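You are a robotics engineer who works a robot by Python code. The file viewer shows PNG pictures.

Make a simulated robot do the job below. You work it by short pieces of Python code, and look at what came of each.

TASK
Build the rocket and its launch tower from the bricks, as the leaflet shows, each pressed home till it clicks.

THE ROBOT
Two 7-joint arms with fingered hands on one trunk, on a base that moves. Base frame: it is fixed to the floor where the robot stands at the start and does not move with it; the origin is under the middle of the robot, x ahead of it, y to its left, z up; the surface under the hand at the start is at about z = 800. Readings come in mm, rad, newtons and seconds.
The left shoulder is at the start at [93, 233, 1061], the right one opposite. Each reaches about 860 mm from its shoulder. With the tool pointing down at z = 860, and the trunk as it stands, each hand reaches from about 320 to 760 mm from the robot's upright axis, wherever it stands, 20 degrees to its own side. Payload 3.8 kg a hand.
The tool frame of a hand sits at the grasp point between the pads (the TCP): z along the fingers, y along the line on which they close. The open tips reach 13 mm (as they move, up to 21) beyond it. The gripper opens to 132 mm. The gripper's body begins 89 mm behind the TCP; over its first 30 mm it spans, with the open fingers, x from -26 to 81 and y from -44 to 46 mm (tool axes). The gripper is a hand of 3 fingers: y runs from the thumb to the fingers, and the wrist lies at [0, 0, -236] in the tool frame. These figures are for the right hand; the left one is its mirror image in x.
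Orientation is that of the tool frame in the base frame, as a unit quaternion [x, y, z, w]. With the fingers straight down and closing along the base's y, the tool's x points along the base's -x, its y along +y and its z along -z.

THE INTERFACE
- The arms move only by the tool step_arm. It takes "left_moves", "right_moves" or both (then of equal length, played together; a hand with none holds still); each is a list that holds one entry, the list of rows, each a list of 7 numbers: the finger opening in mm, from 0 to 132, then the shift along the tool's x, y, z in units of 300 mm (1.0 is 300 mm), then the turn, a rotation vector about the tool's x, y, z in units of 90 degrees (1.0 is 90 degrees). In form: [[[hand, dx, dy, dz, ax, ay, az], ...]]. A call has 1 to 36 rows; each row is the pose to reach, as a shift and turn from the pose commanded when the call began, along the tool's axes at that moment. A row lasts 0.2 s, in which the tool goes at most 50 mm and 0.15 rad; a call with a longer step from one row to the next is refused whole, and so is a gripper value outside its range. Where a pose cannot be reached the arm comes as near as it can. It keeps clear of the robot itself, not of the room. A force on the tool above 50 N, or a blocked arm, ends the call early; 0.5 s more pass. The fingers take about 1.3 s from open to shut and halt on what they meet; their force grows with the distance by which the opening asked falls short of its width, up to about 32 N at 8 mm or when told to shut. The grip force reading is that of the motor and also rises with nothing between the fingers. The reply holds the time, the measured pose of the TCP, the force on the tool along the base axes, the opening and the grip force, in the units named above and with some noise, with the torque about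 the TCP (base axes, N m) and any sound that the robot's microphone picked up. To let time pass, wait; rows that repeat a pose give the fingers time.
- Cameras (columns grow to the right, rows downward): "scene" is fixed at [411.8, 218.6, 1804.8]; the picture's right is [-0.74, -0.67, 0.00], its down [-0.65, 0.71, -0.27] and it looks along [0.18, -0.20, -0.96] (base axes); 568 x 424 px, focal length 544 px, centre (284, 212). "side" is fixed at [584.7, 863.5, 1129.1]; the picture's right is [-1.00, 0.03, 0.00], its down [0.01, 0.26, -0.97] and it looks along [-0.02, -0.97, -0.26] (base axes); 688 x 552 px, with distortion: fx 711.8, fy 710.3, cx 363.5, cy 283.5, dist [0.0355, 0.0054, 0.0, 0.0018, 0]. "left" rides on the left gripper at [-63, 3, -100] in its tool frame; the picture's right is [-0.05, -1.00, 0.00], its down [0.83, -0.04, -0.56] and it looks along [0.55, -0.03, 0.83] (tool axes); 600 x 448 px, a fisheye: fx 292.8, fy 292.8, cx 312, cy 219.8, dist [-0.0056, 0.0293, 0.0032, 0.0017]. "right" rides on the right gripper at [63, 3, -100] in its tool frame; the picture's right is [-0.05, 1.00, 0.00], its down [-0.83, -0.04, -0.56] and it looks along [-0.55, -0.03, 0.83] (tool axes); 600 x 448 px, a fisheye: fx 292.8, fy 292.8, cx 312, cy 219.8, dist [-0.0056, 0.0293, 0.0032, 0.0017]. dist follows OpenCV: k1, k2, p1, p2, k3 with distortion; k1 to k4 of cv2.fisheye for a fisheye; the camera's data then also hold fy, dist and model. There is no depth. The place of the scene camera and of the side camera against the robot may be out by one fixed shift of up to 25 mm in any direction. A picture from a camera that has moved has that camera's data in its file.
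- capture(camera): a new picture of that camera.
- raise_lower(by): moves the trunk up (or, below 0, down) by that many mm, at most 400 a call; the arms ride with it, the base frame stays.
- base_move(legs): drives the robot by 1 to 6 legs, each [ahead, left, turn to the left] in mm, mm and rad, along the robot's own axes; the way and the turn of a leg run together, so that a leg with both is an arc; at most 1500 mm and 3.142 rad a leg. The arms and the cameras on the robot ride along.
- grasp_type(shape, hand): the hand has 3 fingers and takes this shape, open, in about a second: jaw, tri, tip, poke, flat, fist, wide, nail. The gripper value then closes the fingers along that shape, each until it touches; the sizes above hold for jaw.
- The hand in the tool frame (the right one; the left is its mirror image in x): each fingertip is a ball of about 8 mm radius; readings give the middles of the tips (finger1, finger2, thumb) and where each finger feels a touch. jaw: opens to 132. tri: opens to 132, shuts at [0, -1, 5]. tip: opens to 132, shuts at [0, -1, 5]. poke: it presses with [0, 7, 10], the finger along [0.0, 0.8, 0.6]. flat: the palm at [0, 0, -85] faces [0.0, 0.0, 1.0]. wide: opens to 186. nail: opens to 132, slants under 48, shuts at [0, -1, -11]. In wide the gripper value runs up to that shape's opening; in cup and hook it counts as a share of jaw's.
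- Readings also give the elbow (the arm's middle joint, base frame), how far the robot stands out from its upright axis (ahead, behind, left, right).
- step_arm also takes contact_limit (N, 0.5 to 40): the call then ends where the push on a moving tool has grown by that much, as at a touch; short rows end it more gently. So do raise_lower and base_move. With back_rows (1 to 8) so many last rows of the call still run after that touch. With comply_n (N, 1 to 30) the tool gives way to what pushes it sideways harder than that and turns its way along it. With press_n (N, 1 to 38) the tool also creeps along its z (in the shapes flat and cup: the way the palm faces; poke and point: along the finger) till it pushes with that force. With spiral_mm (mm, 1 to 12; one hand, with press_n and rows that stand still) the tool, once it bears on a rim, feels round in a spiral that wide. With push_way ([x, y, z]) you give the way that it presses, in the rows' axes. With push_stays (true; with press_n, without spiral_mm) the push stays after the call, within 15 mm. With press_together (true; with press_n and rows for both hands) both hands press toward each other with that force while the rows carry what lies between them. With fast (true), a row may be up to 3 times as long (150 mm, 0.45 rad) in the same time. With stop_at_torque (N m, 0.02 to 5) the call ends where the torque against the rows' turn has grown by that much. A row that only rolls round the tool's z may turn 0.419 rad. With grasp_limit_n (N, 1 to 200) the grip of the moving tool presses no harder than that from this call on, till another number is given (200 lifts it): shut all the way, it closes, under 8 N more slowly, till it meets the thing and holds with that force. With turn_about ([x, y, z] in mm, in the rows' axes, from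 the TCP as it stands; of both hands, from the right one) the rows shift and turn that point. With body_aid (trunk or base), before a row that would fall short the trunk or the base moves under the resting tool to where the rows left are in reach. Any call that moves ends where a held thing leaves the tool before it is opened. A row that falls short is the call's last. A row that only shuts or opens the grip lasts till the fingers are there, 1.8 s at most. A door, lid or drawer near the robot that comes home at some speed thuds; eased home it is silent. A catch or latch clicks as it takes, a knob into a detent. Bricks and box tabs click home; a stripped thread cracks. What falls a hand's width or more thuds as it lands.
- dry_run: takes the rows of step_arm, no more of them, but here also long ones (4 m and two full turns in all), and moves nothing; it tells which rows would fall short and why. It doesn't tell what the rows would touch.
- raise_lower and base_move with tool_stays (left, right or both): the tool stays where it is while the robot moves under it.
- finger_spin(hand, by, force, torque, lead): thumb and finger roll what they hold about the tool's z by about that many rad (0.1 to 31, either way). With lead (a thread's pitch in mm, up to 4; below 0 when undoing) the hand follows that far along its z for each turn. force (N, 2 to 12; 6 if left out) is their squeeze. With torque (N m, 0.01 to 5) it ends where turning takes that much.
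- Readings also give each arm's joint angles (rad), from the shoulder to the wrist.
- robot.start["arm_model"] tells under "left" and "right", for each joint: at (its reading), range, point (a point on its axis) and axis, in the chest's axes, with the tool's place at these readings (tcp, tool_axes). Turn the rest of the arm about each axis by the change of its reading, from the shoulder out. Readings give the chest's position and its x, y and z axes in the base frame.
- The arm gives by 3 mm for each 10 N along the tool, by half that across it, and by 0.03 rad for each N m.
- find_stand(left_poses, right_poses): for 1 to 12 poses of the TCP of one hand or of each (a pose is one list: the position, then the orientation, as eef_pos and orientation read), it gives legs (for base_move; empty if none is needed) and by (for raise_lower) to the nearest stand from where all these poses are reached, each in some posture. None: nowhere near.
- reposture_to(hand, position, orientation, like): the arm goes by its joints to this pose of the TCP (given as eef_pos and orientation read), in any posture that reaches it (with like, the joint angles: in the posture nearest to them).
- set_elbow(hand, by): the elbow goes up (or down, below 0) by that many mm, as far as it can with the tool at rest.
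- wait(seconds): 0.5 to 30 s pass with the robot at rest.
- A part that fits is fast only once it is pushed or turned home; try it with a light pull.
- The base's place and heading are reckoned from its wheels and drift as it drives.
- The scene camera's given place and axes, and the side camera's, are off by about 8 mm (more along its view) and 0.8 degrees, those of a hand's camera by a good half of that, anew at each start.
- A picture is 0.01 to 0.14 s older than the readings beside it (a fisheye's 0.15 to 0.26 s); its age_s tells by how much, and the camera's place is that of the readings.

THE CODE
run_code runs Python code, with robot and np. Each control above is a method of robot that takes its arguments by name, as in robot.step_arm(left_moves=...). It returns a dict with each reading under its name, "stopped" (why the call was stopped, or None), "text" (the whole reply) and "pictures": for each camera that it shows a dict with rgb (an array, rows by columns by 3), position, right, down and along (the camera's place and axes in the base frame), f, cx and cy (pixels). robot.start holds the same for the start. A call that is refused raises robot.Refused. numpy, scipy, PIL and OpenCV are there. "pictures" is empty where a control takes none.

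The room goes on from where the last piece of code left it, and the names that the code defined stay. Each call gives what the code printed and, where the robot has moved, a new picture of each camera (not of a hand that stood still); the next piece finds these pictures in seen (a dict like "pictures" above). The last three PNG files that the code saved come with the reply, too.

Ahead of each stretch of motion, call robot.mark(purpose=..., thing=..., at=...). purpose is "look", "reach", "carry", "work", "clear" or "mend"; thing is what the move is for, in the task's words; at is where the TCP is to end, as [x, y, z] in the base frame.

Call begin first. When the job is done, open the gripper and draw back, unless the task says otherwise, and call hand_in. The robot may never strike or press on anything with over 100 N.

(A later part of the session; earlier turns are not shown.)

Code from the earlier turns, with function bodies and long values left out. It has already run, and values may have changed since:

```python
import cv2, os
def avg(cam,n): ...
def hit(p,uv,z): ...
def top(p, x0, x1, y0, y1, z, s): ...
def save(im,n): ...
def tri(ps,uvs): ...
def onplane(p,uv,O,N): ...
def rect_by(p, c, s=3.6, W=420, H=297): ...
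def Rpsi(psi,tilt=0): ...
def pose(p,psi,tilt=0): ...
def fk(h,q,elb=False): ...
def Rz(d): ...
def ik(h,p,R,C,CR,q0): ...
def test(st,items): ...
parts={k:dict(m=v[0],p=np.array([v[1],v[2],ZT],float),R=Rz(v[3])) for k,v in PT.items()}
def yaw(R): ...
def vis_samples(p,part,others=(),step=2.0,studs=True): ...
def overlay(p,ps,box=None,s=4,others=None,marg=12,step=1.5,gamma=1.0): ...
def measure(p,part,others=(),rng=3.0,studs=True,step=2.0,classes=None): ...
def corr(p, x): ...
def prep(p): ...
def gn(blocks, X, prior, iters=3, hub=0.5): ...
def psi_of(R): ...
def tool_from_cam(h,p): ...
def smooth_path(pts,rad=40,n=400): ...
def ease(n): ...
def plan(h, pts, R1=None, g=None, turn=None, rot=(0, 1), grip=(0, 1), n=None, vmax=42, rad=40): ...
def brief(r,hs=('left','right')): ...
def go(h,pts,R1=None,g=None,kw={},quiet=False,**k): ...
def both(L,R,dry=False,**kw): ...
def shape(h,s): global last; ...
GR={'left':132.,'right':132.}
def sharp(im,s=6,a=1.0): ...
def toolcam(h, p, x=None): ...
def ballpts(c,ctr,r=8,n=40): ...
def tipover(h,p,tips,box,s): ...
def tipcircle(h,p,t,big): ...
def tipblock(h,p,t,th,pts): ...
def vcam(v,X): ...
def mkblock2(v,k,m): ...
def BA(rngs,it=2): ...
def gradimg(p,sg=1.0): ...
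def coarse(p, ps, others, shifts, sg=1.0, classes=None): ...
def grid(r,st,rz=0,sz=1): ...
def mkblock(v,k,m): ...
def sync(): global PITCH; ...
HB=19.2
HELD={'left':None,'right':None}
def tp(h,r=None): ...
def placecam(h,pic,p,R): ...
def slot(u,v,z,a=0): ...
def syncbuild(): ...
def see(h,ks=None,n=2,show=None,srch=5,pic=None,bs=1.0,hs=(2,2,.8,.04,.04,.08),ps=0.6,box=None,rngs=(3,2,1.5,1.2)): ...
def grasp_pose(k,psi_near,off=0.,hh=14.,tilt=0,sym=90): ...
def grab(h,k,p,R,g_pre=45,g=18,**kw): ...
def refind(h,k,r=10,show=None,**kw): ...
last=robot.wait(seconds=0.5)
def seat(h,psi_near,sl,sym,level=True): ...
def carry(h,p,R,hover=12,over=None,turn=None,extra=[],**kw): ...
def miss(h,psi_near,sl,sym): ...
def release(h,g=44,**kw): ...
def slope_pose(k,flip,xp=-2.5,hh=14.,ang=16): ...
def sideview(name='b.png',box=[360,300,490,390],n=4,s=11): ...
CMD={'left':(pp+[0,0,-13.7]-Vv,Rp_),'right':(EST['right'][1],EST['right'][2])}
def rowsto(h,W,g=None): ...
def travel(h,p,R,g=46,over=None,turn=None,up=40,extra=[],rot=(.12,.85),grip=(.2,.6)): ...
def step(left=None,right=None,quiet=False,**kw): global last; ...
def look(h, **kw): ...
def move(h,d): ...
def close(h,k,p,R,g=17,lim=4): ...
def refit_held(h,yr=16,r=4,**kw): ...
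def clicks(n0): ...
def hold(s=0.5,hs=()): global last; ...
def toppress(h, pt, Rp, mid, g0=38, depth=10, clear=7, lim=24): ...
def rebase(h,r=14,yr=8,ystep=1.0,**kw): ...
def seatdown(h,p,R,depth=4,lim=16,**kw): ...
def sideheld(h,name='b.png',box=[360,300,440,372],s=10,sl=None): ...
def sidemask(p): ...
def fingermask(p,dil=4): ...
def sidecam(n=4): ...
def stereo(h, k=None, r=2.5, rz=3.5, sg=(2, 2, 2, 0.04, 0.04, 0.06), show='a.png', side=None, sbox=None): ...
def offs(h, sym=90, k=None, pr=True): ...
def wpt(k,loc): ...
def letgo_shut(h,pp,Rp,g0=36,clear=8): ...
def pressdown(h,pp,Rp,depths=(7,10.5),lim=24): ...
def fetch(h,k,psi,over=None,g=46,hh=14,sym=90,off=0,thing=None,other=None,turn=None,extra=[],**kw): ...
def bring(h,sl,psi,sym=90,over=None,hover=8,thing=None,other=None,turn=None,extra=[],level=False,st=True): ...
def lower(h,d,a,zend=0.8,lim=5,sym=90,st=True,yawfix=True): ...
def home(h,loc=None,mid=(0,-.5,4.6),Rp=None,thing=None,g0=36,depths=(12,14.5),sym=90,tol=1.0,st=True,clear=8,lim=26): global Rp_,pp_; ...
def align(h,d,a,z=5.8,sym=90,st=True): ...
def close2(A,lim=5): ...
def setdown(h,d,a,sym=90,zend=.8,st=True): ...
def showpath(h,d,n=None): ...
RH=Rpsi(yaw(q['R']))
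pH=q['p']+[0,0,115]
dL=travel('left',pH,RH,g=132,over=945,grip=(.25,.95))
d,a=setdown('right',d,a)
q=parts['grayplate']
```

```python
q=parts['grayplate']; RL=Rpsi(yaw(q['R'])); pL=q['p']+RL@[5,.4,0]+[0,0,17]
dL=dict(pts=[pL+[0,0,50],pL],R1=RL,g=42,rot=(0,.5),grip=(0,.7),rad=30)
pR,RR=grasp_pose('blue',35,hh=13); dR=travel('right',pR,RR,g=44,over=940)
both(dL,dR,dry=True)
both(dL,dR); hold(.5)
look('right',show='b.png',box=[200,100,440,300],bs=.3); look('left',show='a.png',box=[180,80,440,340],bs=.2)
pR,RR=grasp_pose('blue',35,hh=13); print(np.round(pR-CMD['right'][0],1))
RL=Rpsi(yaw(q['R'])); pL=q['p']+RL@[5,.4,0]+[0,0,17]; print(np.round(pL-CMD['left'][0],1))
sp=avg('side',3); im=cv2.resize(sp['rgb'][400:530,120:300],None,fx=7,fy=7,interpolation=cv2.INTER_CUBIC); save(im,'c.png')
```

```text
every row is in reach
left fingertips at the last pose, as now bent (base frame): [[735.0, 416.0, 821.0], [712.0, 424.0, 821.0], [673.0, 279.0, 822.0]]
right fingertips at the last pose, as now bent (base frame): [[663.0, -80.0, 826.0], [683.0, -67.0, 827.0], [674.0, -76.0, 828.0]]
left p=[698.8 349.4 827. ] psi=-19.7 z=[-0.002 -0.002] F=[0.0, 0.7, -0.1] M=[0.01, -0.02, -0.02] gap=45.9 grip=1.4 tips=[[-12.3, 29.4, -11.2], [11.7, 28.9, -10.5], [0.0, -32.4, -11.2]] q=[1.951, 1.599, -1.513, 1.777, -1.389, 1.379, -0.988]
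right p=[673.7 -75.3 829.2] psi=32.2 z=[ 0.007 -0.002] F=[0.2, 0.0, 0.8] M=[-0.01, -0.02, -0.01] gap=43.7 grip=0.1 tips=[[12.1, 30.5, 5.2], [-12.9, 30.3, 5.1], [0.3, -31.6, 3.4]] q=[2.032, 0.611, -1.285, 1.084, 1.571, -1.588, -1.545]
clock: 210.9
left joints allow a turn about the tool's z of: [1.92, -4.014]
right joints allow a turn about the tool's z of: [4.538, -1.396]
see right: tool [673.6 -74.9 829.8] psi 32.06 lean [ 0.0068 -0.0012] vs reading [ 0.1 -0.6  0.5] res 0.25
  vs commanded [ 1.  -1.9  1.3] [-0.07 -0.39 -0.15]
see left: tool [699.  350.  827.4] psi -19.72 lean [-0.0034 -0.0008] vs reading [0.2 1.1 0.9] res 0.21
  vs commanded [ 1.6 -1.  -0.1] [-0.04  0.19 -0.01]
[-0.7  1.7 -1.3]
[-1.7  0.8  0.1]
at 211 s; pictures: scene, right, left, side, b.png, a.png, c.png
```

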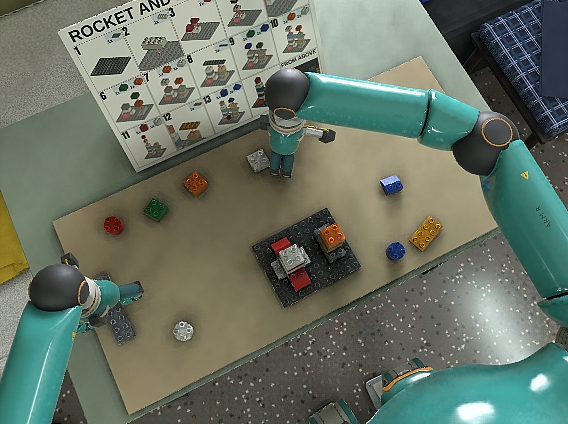

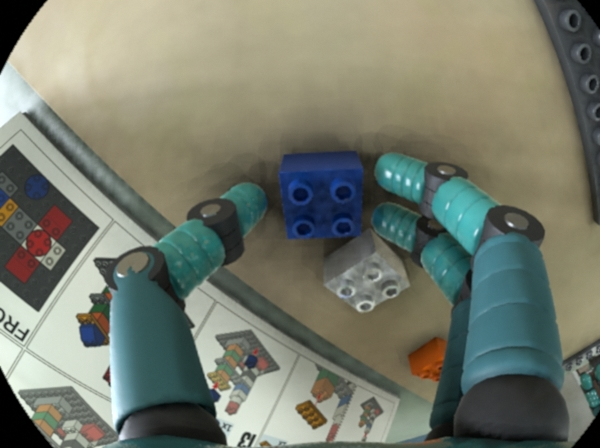

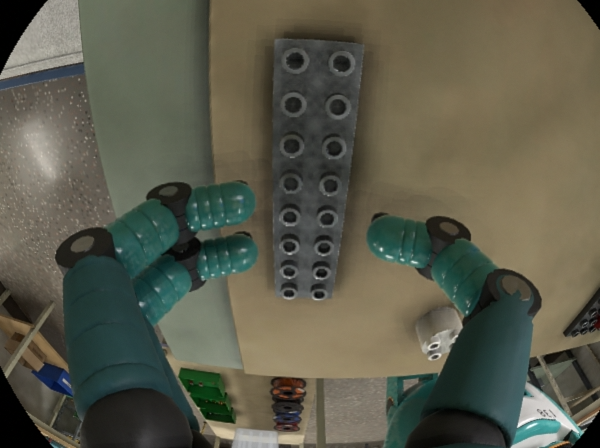

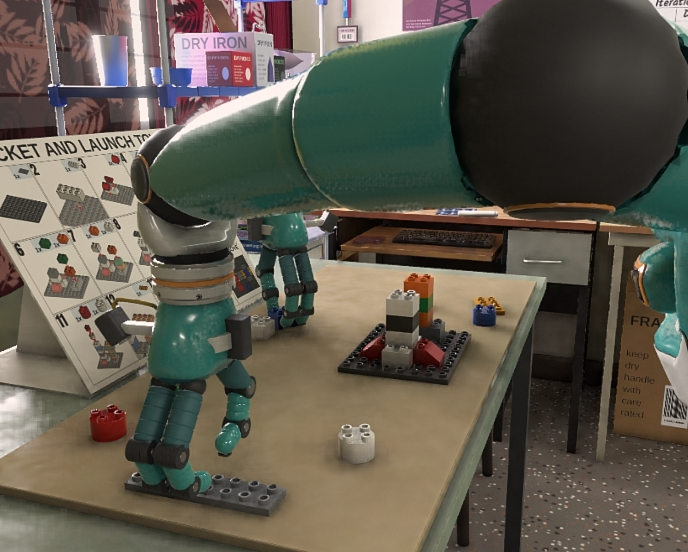

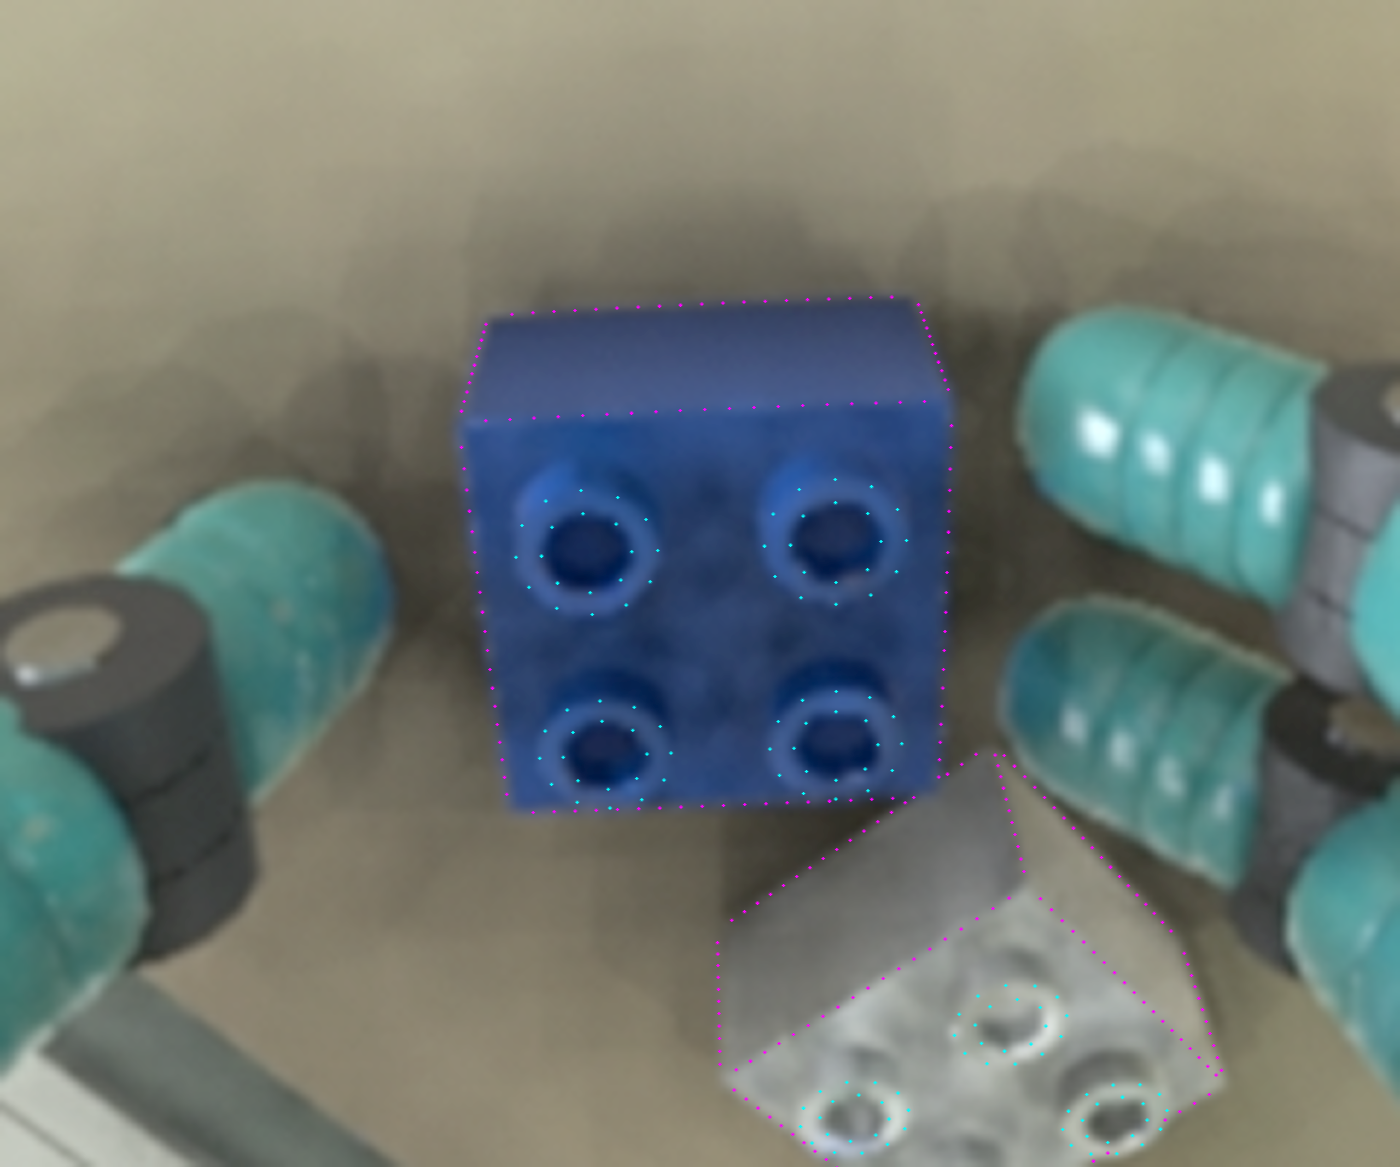

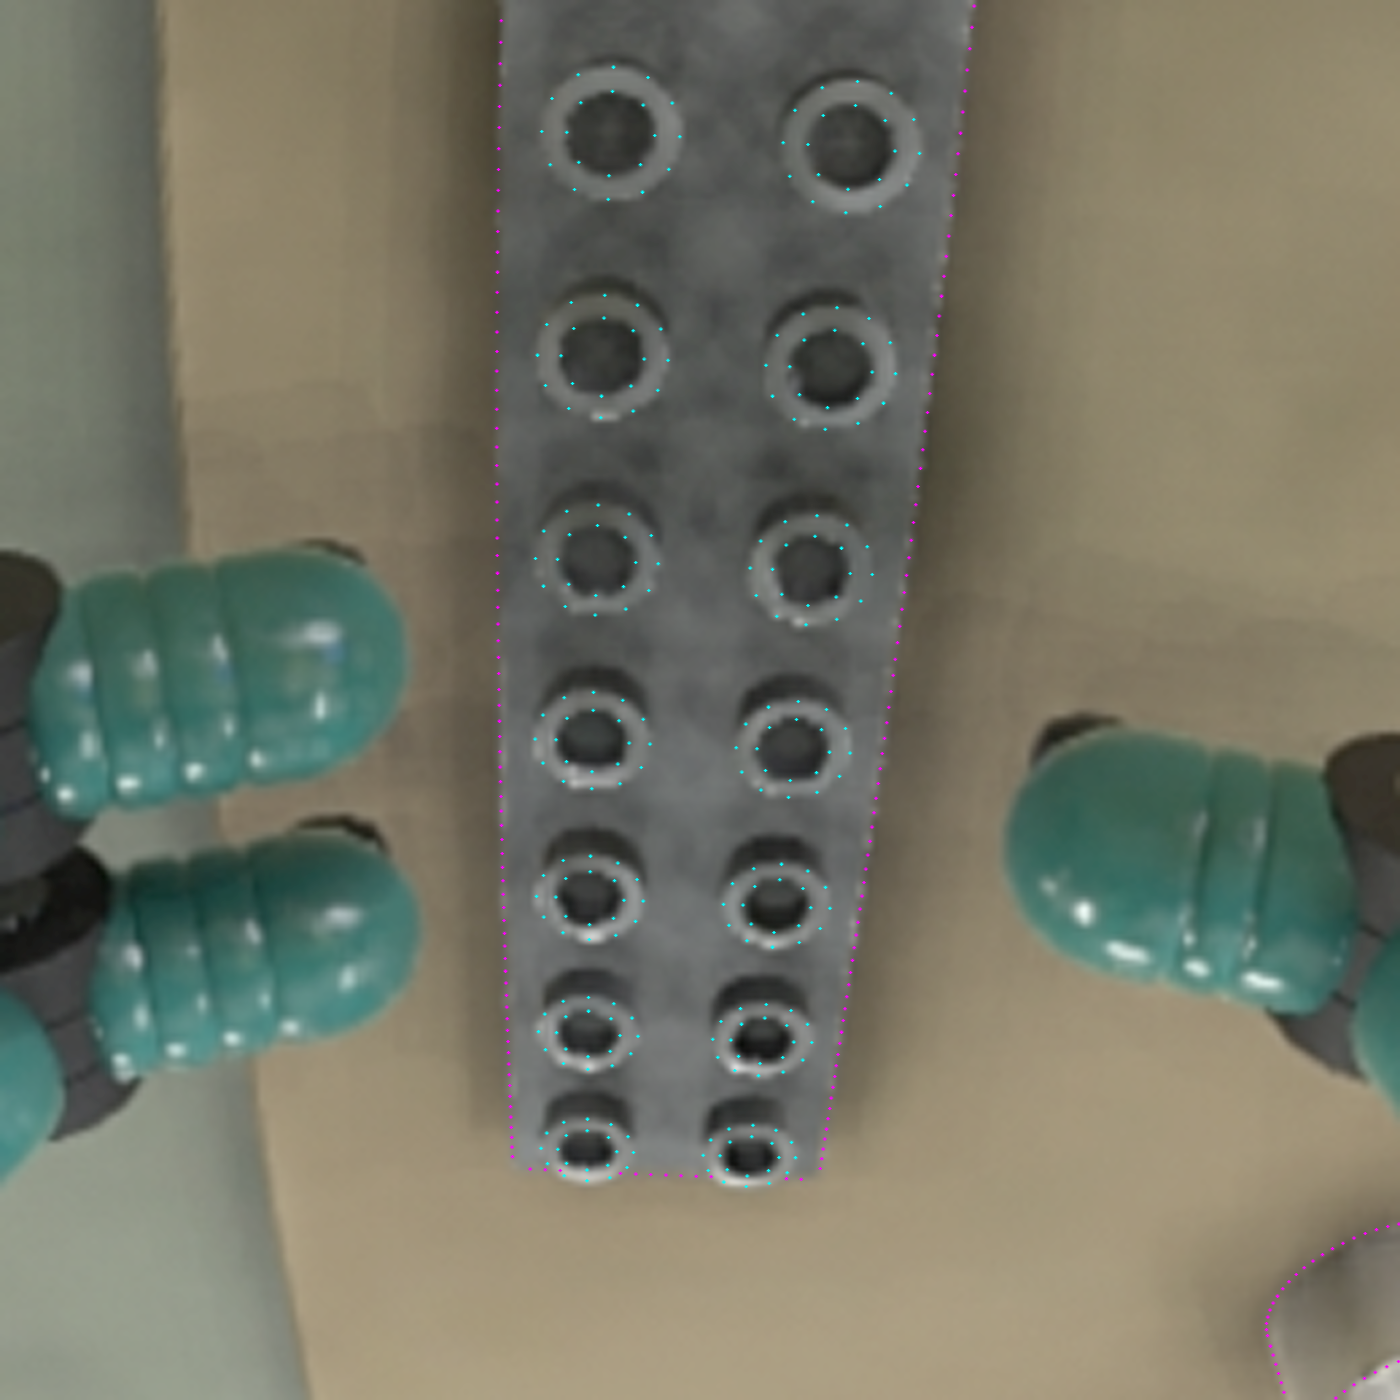

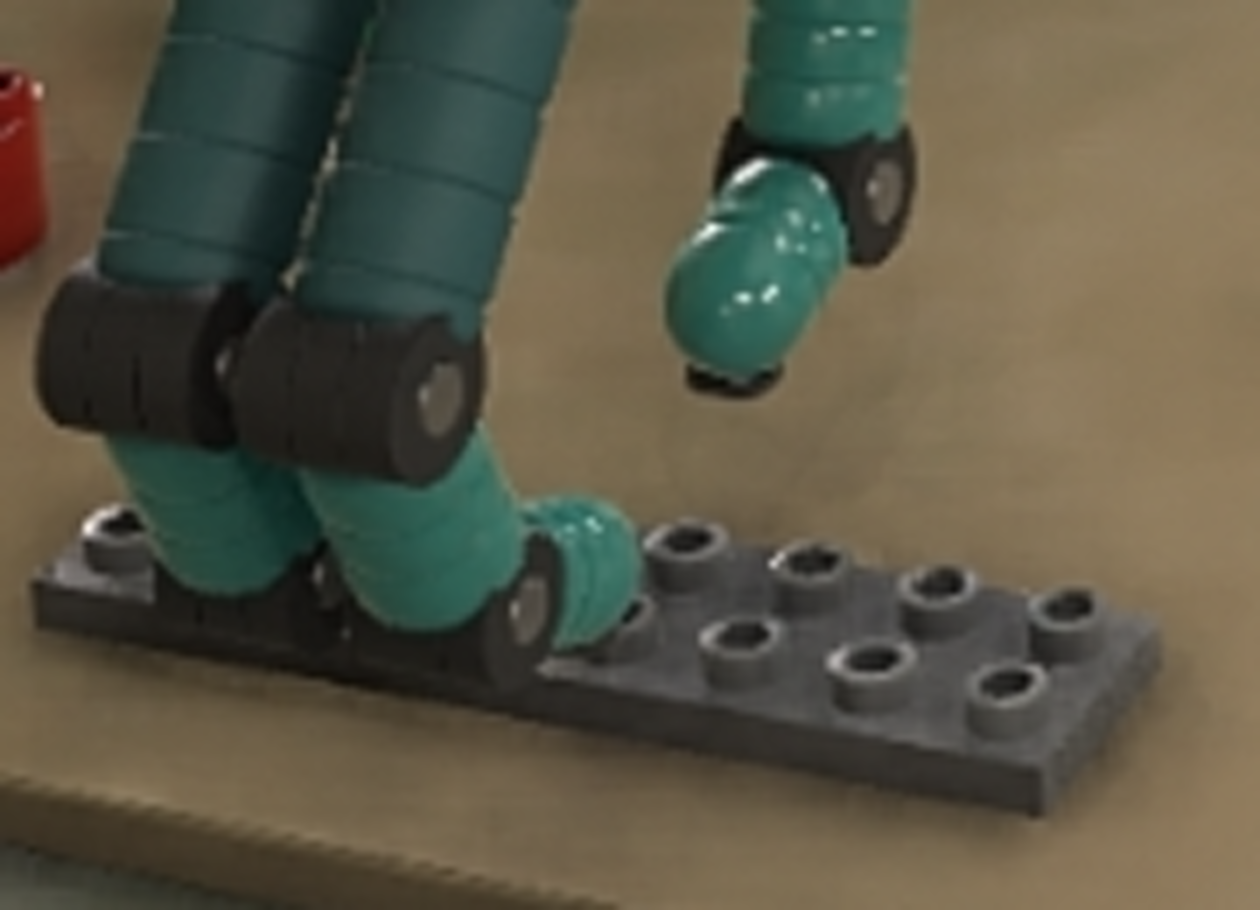

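```python
pL=q['p']+RL@[5,1.3,0]
step(left=rowsto('left',[(pL+[0,0,10],RL),(pL+[0,0,4],RL),(pL+[0,0,2],RL)]))
step(left=[[42,0,0,0,0,0,0]]*2,press_n=3)
see('left',show='a.png',box=[180,80,440,340],bs=.2)
sp=avg('side',3); im=cv2.resize(sp['rgb'][410:540,120:300],None,fx=7,fy=7,interpolation=cv2.INTER_CUBIC); save(im,'c.png')
print(RL.T@(q['p']-tp('left')[0]))
```

```text
left p=[697.8 352.4 811.5] psi=-19.7 z=[-0.002 -0.002] F=[-0.5, 0.3, -0.3] M=[-0.03, -0.01, 0.0] gap=41.2 grip=0.0 tips=[[-12.3, 29.4, -11.2], [12.3, 28.2, -12.0], [-0.6, -30.1, -11.9]] q=[1.922, 1.595, -1.52, 1.782, -1.405, 1.344, -0.986]
clock: 212.2
left joints allow a turn about the tool's z of: [1.92, -4.014]
left p=[697.9 353.1 807.7] psi=-19.7 z=[-0.004 -0.001] F=[-0.3, 0.9, 0.2] M=[0.01, 0.0, -0.02] gap=41.2 grip=0.0 tips=[[-12.3, 29.4, -11.2], [12.3, 28.2, -12.0], [-0.6, -30.1, -11.9]] q=[1.916, 1.593, -1.522, 1.78, -1.408, 1.339, -0.986]
clock: 213.1
left_mean force: [0.07, 0.05, 0.2]
right_mean force: [-0.02, -0.14, -0.29]
left joints allow a turn about the tool's z of: [1.92, -4.014]
see left: tool [698.  352.3 810.7] psi -19.66 lean [-0.004  -0.0017] vs reading [0.4 0.3 3.4] res 0.21
[-4.85107876 -2.05752292  0.21404205]
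at 213 s; pictures: scene, left, side, a.png, c.png
```

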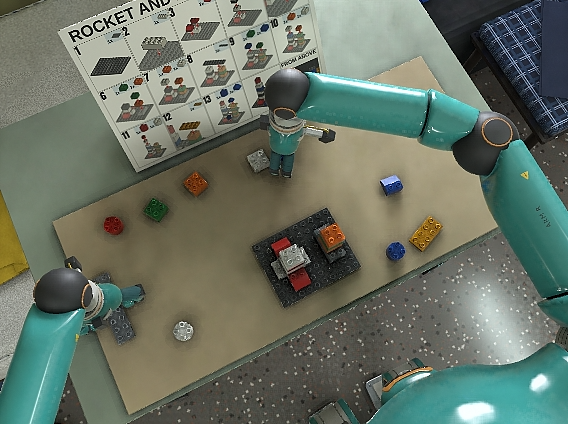

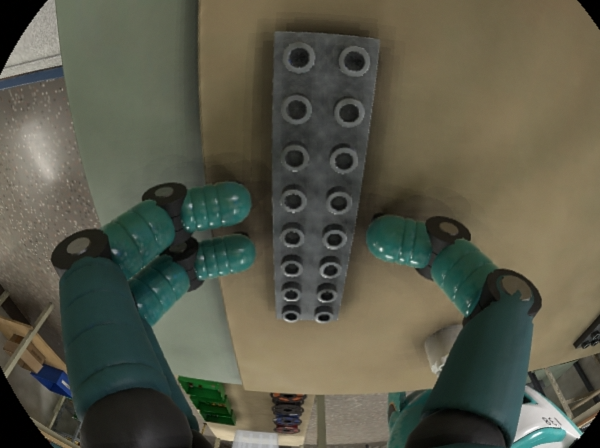

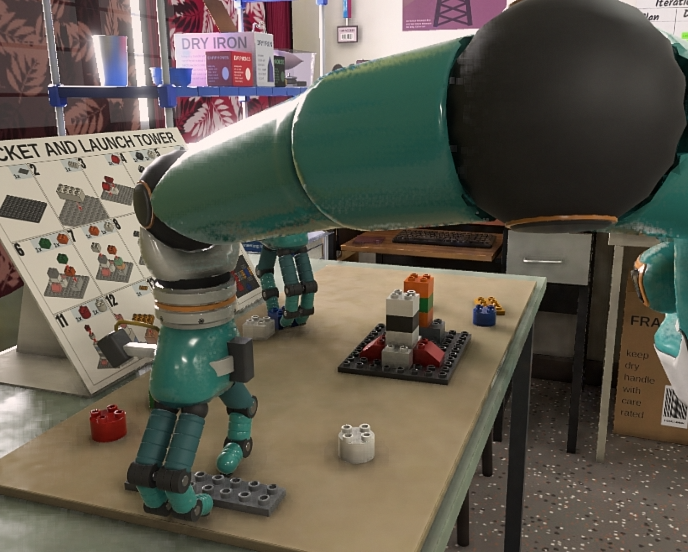

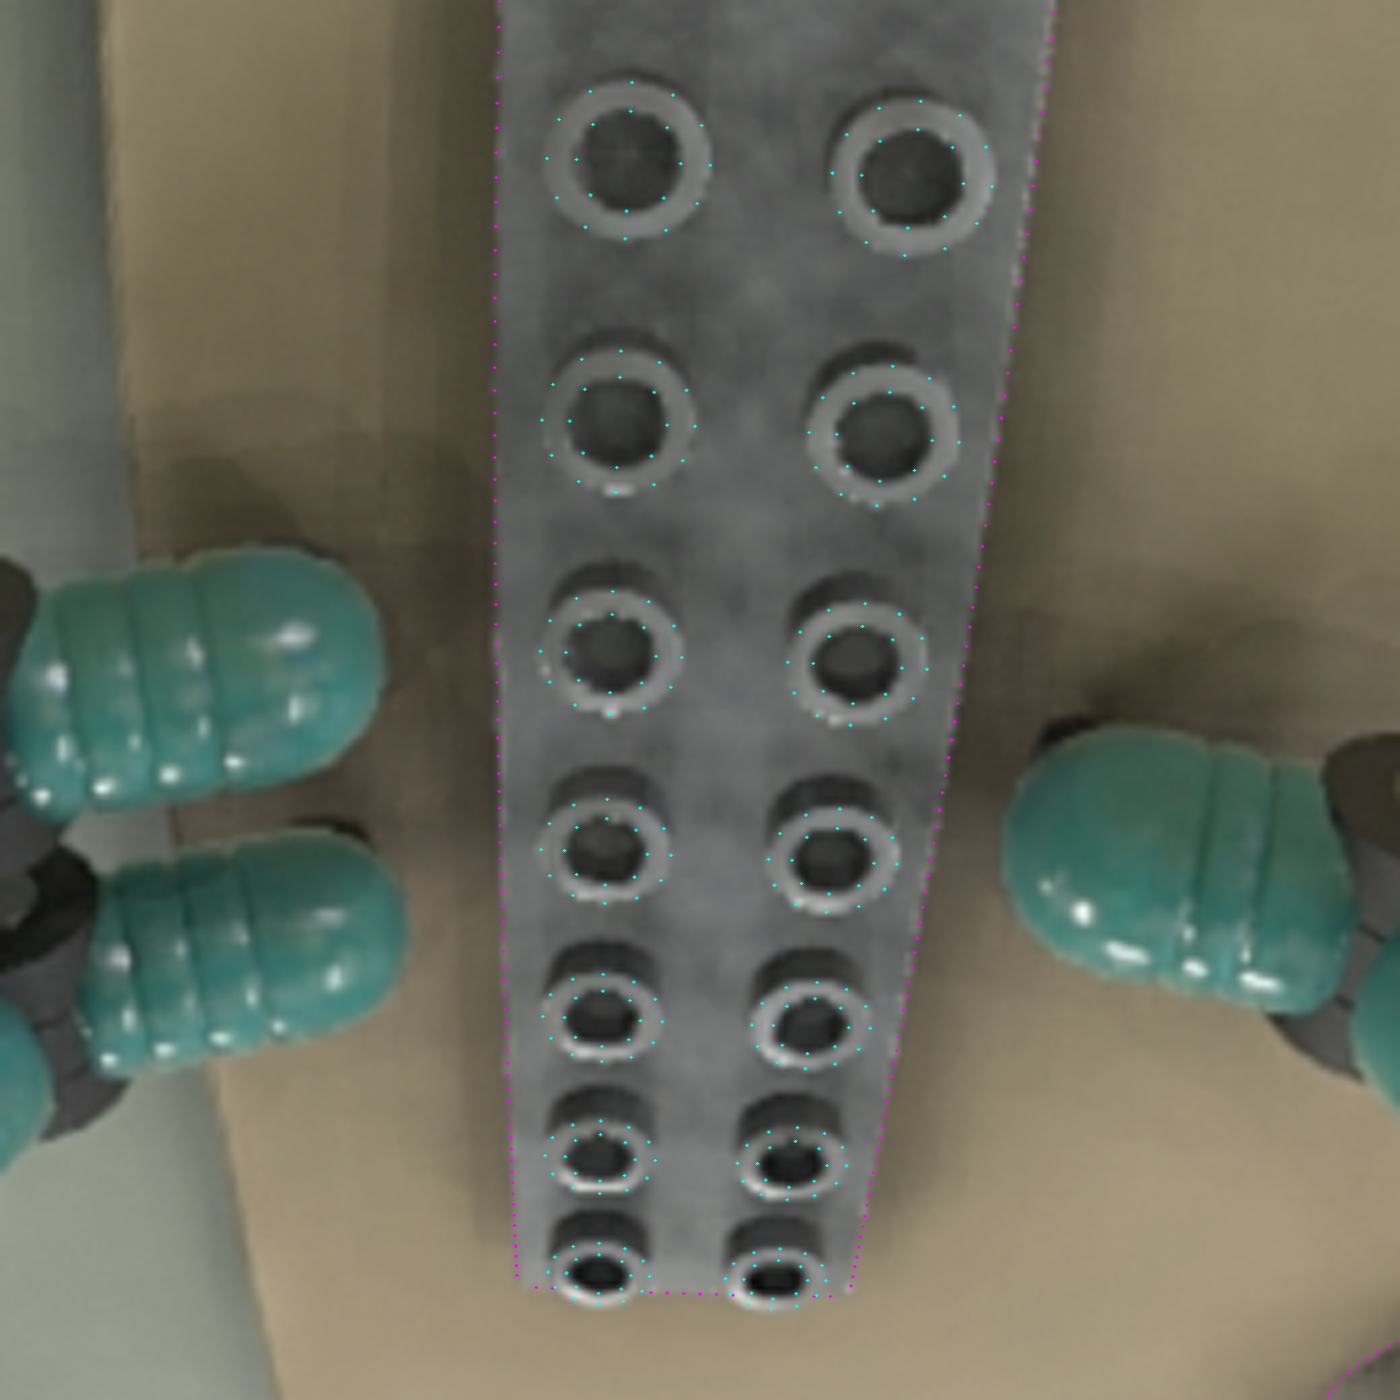

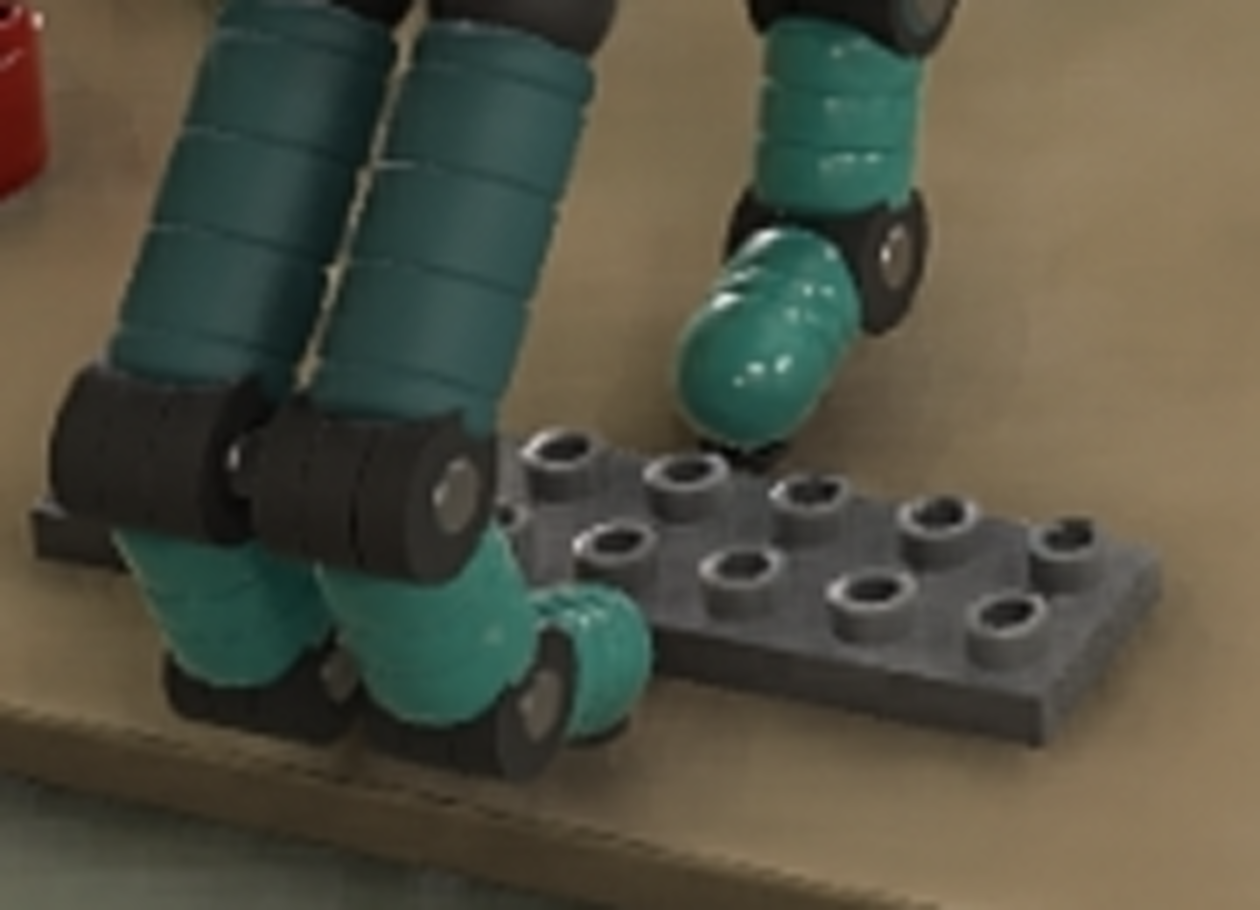

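```python
print(last['text'][-600:])
r=step(left=[[42,0,0,0,0,0,0]]*3+[[0,0,0,0,0,0,0]],press_n=3,grasp_limit_n=5)
hold(.5,hs=['left'])
see('left',show='a.png',box=[180,80,440,340],bs=.2,ps=2)
sp=avg('side',3); im=cv2.resize(sp['rgb'][410:540,120:300],None,fx=7,fy=7,interpolation=cv2.INTER_CUBIC); save(im,'c.png')
print(RL.T@(q['p']-tp('left')[0]),q['p'],yaw(q['R']))
```

```text
_moment: [0.04, 0.0, -0.01]
right_finger_gap: 43.7
right_grasp_force: 0.0
right_shape: jaw
right_fingertips: [[12.1, 30.5, 5.2], [-12.9, 30.3, 5.1], [0.3, -31.6, 3.4]]
right_joint angles: [2.033, 0.609, -1.285, 1.082, 1.573, -1.588, -1.545]
right_elbow: [408.7, -213.4, 1062.0]
left joints allow a turn about the tool's z of: [1.92, -4.014]
trunk travel left (down, up): [-349.0, 132.0]
robot x, y, heading: [97.5, 165.7, -0.328]
stands out: [684.0, 280.0, 586.0, 325.0]
chest position: [142.0, 151.4, 1046.0]
chest axes: [[0.8253, -0.2834, -0.4884], [0.3248, 0.9458, 0.0], [0.4619, -0.1586, 0.8726]]
left p=[697.  352.4 807.2] psi=-19.7 z=[0.003 0.004] F=[0.4, 0.2, 2.8] M=[-0.05, 0.01, 0.01] gap=29.5 grip=5.1 tips=[[-11.5, 21.5, -11.0], [11.9, 20.6, -11.3], [0.4, -24.7, -11.5]] q=[1.911, 1.592, -1.522, 1.785, -1.417, 1.332, -0.979]
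clock: 214.6
left_mean force: [-0.07, 0.0, 1.63]
left_touch: [[-11.0, 14.4, -9.0], [12.8, 15.1, -6.0], [-0.6, -19.5, -6.8]]
right_mean force: [-0.06, 0.11, -0.02]
left joints allow a turn about the tool's z of: [1.92, -4.014]
left p=[696.8 352.  806.8] psi=-19.8 z=[0.005 0.003] F=[-0.5, -0.4, 2.7] M=[-0.01, 0.01, -0.05] gap=27.8 grip=5.6 tips=[[-12.5, 20.0, -10.6], [11.6, 19.9, -10.5], [0.2, -24.2, -13.2]] q=[1.911, 1.592, -1.524, 1.789, -1.421, 1.33, -0.976]
clock: 215.1
left_mean force: [0.89, -0.36, 1.72]
left_touch: [[-11.0, 13.8, -9.1], [11.9, 13.7, -9.0], [0.2, -18.3, -9.2]]
right_mean force: [-0.51, 0.3, 0.2]
see left: tool [697.8 351.5 807.2] psi -19.77 lean [0.0033 0.0035] vs reading [0.1 0.3 1.1] res 0.21
  shifted {'grayplate': [-0.3, -1.1, -0.5]}
[-4.85902781 -2.41202784 -3.30380099] [701.6000756  347.60823936 810.5       ] -20.166224506501514
at 215 s; pictures: scene, left, side, a.png, c.png
```

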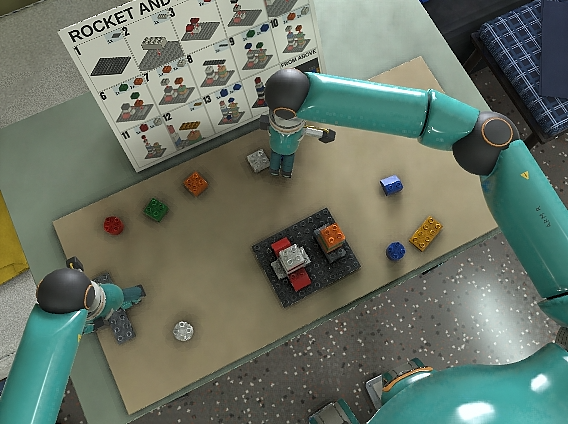

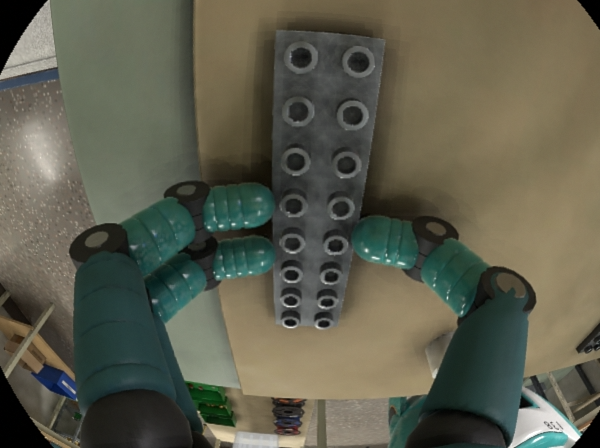

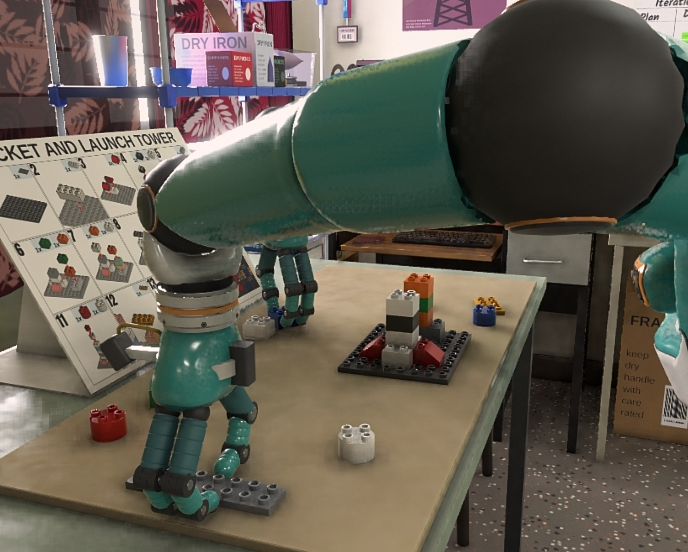

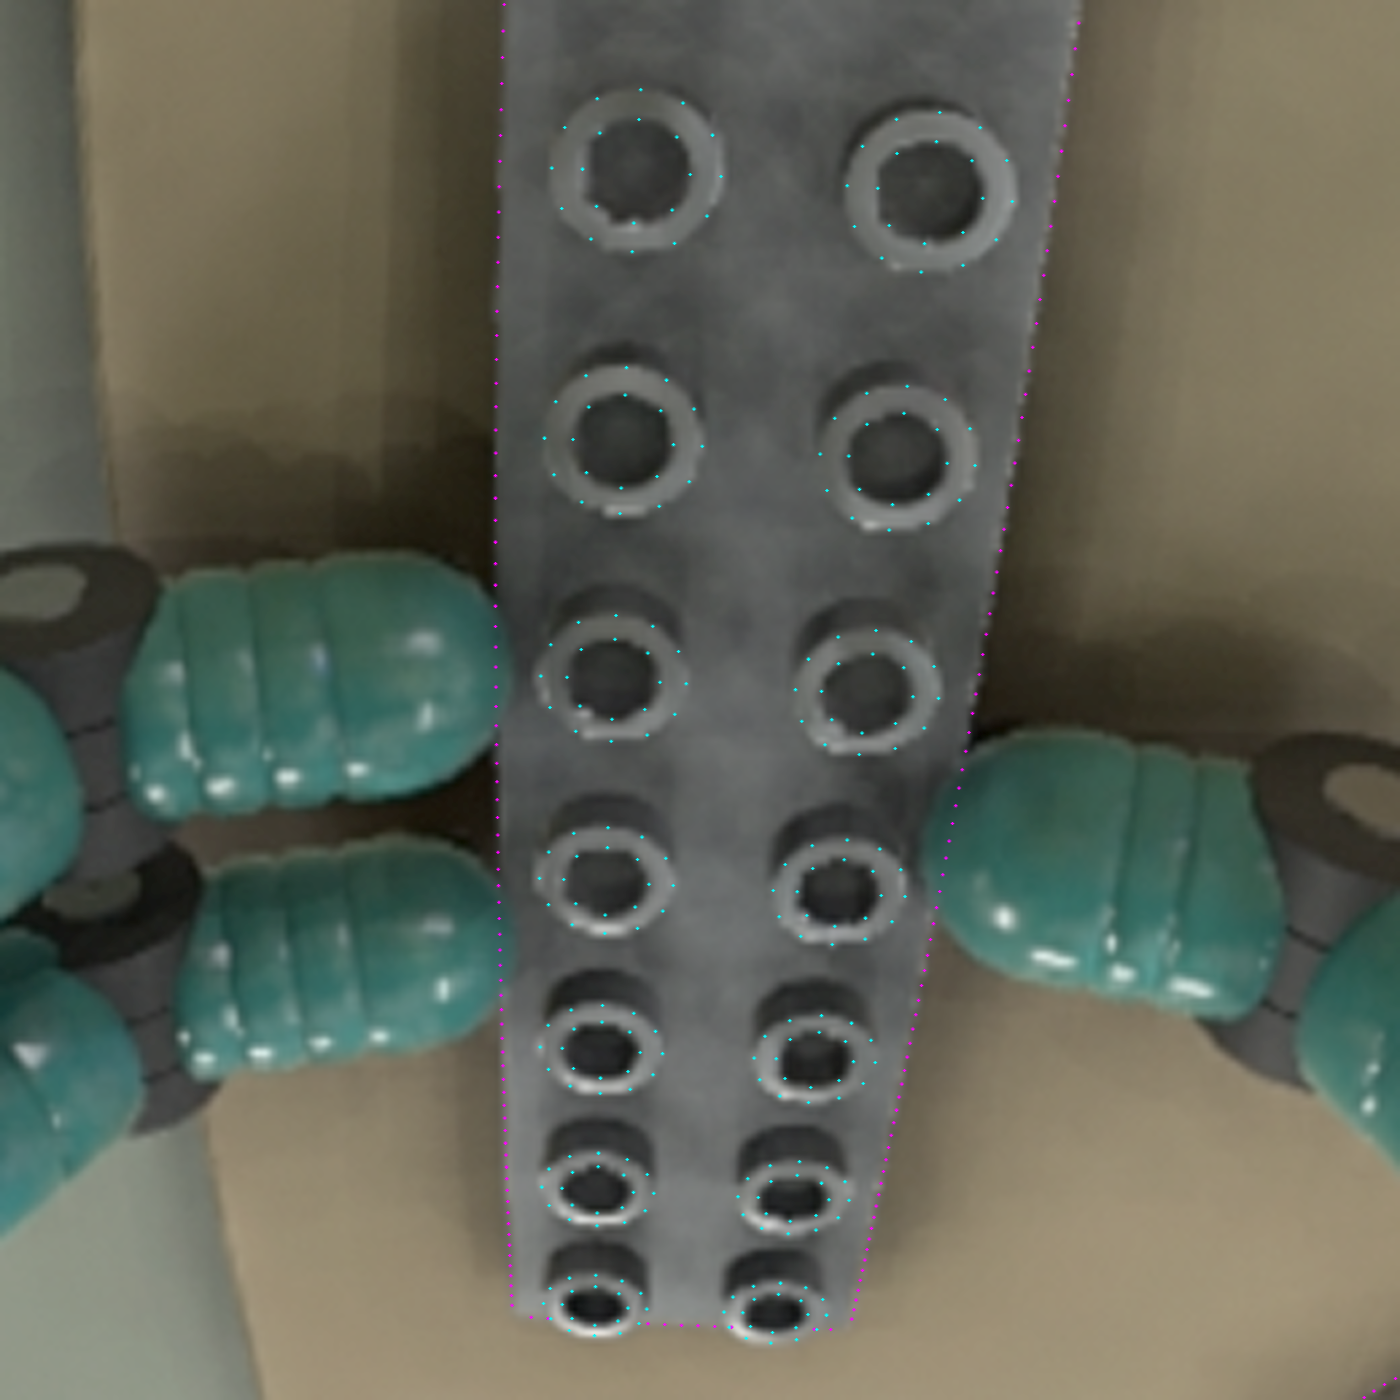

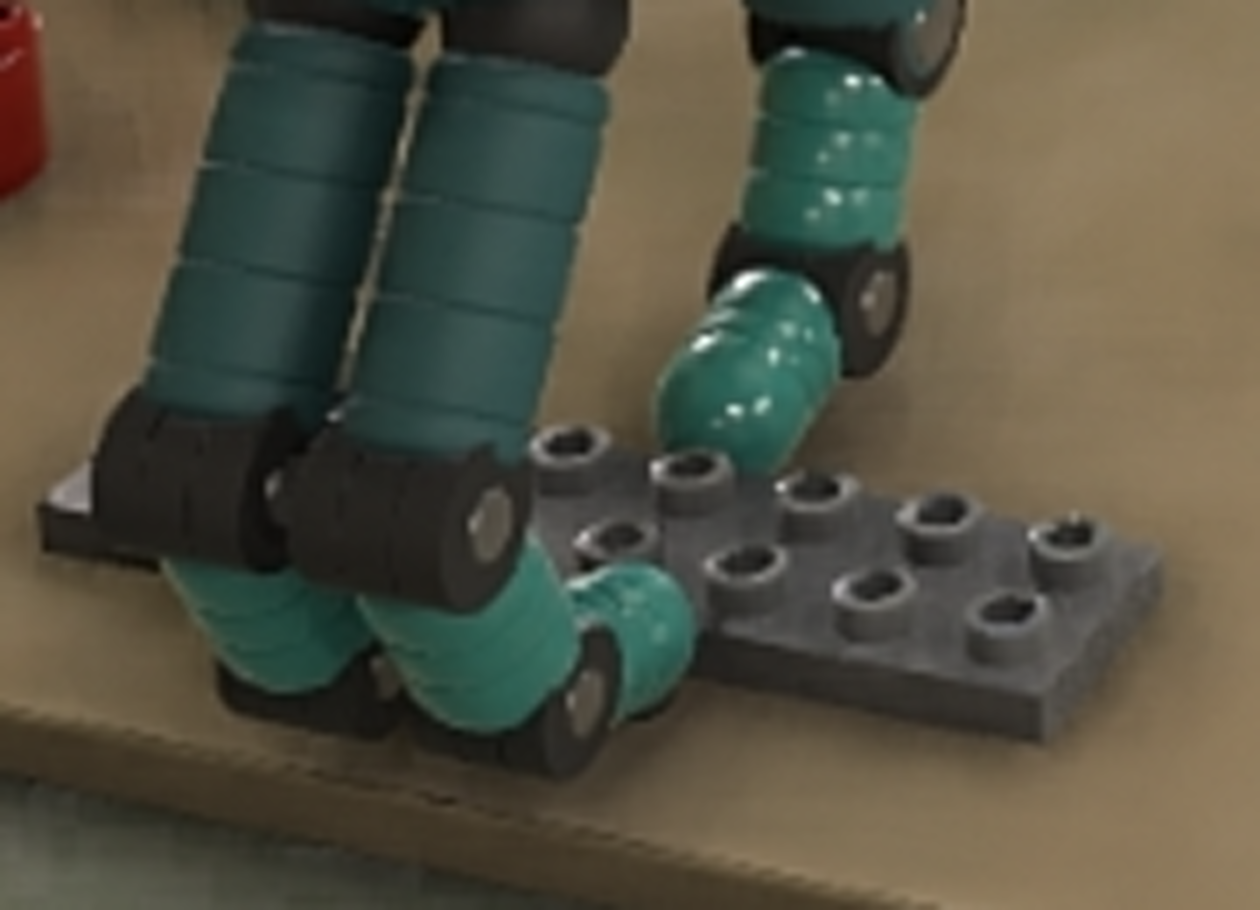

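```python
h='left'; p0,R0=tp(h); CMD[h]=(p0+[0,0,-1],R0)
HELD[h]=('grayplate',R0.T@(q['p']-p0),R0.T@q['R'])
pS,RS=seat(h,-109,slot(6,4,4*HB,0),180,level=True); print(pS,psi_of(RS))
robot.mark(purpose='carry',thing='grey 2x8 plate',at=[float(v) for v in pS])
step(left=rowsto(h,[(p0+[0,0,z],R0) for z in (3,9,17,25)]))
hold(.5,hs=[h]); look(h,show='a.png',box=[180,10,440,340],bs=.2,hs=(2,2,3,.06,.06,.05))
sp=avg('side',3); im=cv2.resize(sp['rgb'][390:540,110:300],None,fx=7,fy=7,interpolation=cv2.INTER_CUBIC); save(im,'c.png')
```

```text
[509.00589467  34.0716487  890.39467591] -108.78702319210198
left p=[697.1 352.6 829.8] psi=-19.7 z=[0.003 0.006] F=[-0.7, -0.2, -0.3] M=[-0.05, 0.01, 0.0] gap=26.7 grip=4.7 tips=[[-12.5, 20.0, -10.6], [11.6, 19.9, -10.5], [1.2, -24.2, -11.6]] q=[1.944, 1.609, -1.492, 1.789, -1.396, 1.393, -0.983]
clock: 216.3
left_touch: [[-12.3, 14.0, -8.8], [11.6, 13.8, -8.6], [1.2, -17.8, -4.5]]
left joints allow a turn about the tool's z of: [1.92, -4.014]
left p=[697.3 352.6 830.1] psi=-19.7 z=[0.003 0.006] F=[0.7, 0.6, -0.1] M=[0.0, -0.01, 0.0] gap=26.7 grip=5.1 tips=[[-12.5, 20.0, -10.6], [11.6, 19.9, -10.5], [1.2, -24.2, -11.6]] q=[1.946, 1.609, -1.492, 1.789, -1.396, 1.393, -0.983]
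clock: 216.8
left_mean force: [0.27, 0.04, -0.43]
left_touch: [[-11.8, 13.9, -9.6], [11.6, 14.1, -8.1], [0.7, -18.0, -4.7]]
right_mean force: [0.07, 0.33, -0.2]
see left: tool [696.7 352.3 831.9] psi -19.68 lean [0.002  0.0043] vs reading [-0.3  0.1  1.5] res 0.26
  held grayplate at [-4.92 -1.77 -1.49] change [0.   1.48 1.49] [-6.25  0.25 -0.35] sd [0.11 0.15 0.16] [0.51 0.19 0.08] up-in-world [-0.031 -0.105]
  vs commanded [-1.1  0.8 -0.3] [0.05 0.07 0.08]
at 217 s; pictures: scene, left, side, a.png, c.png
```

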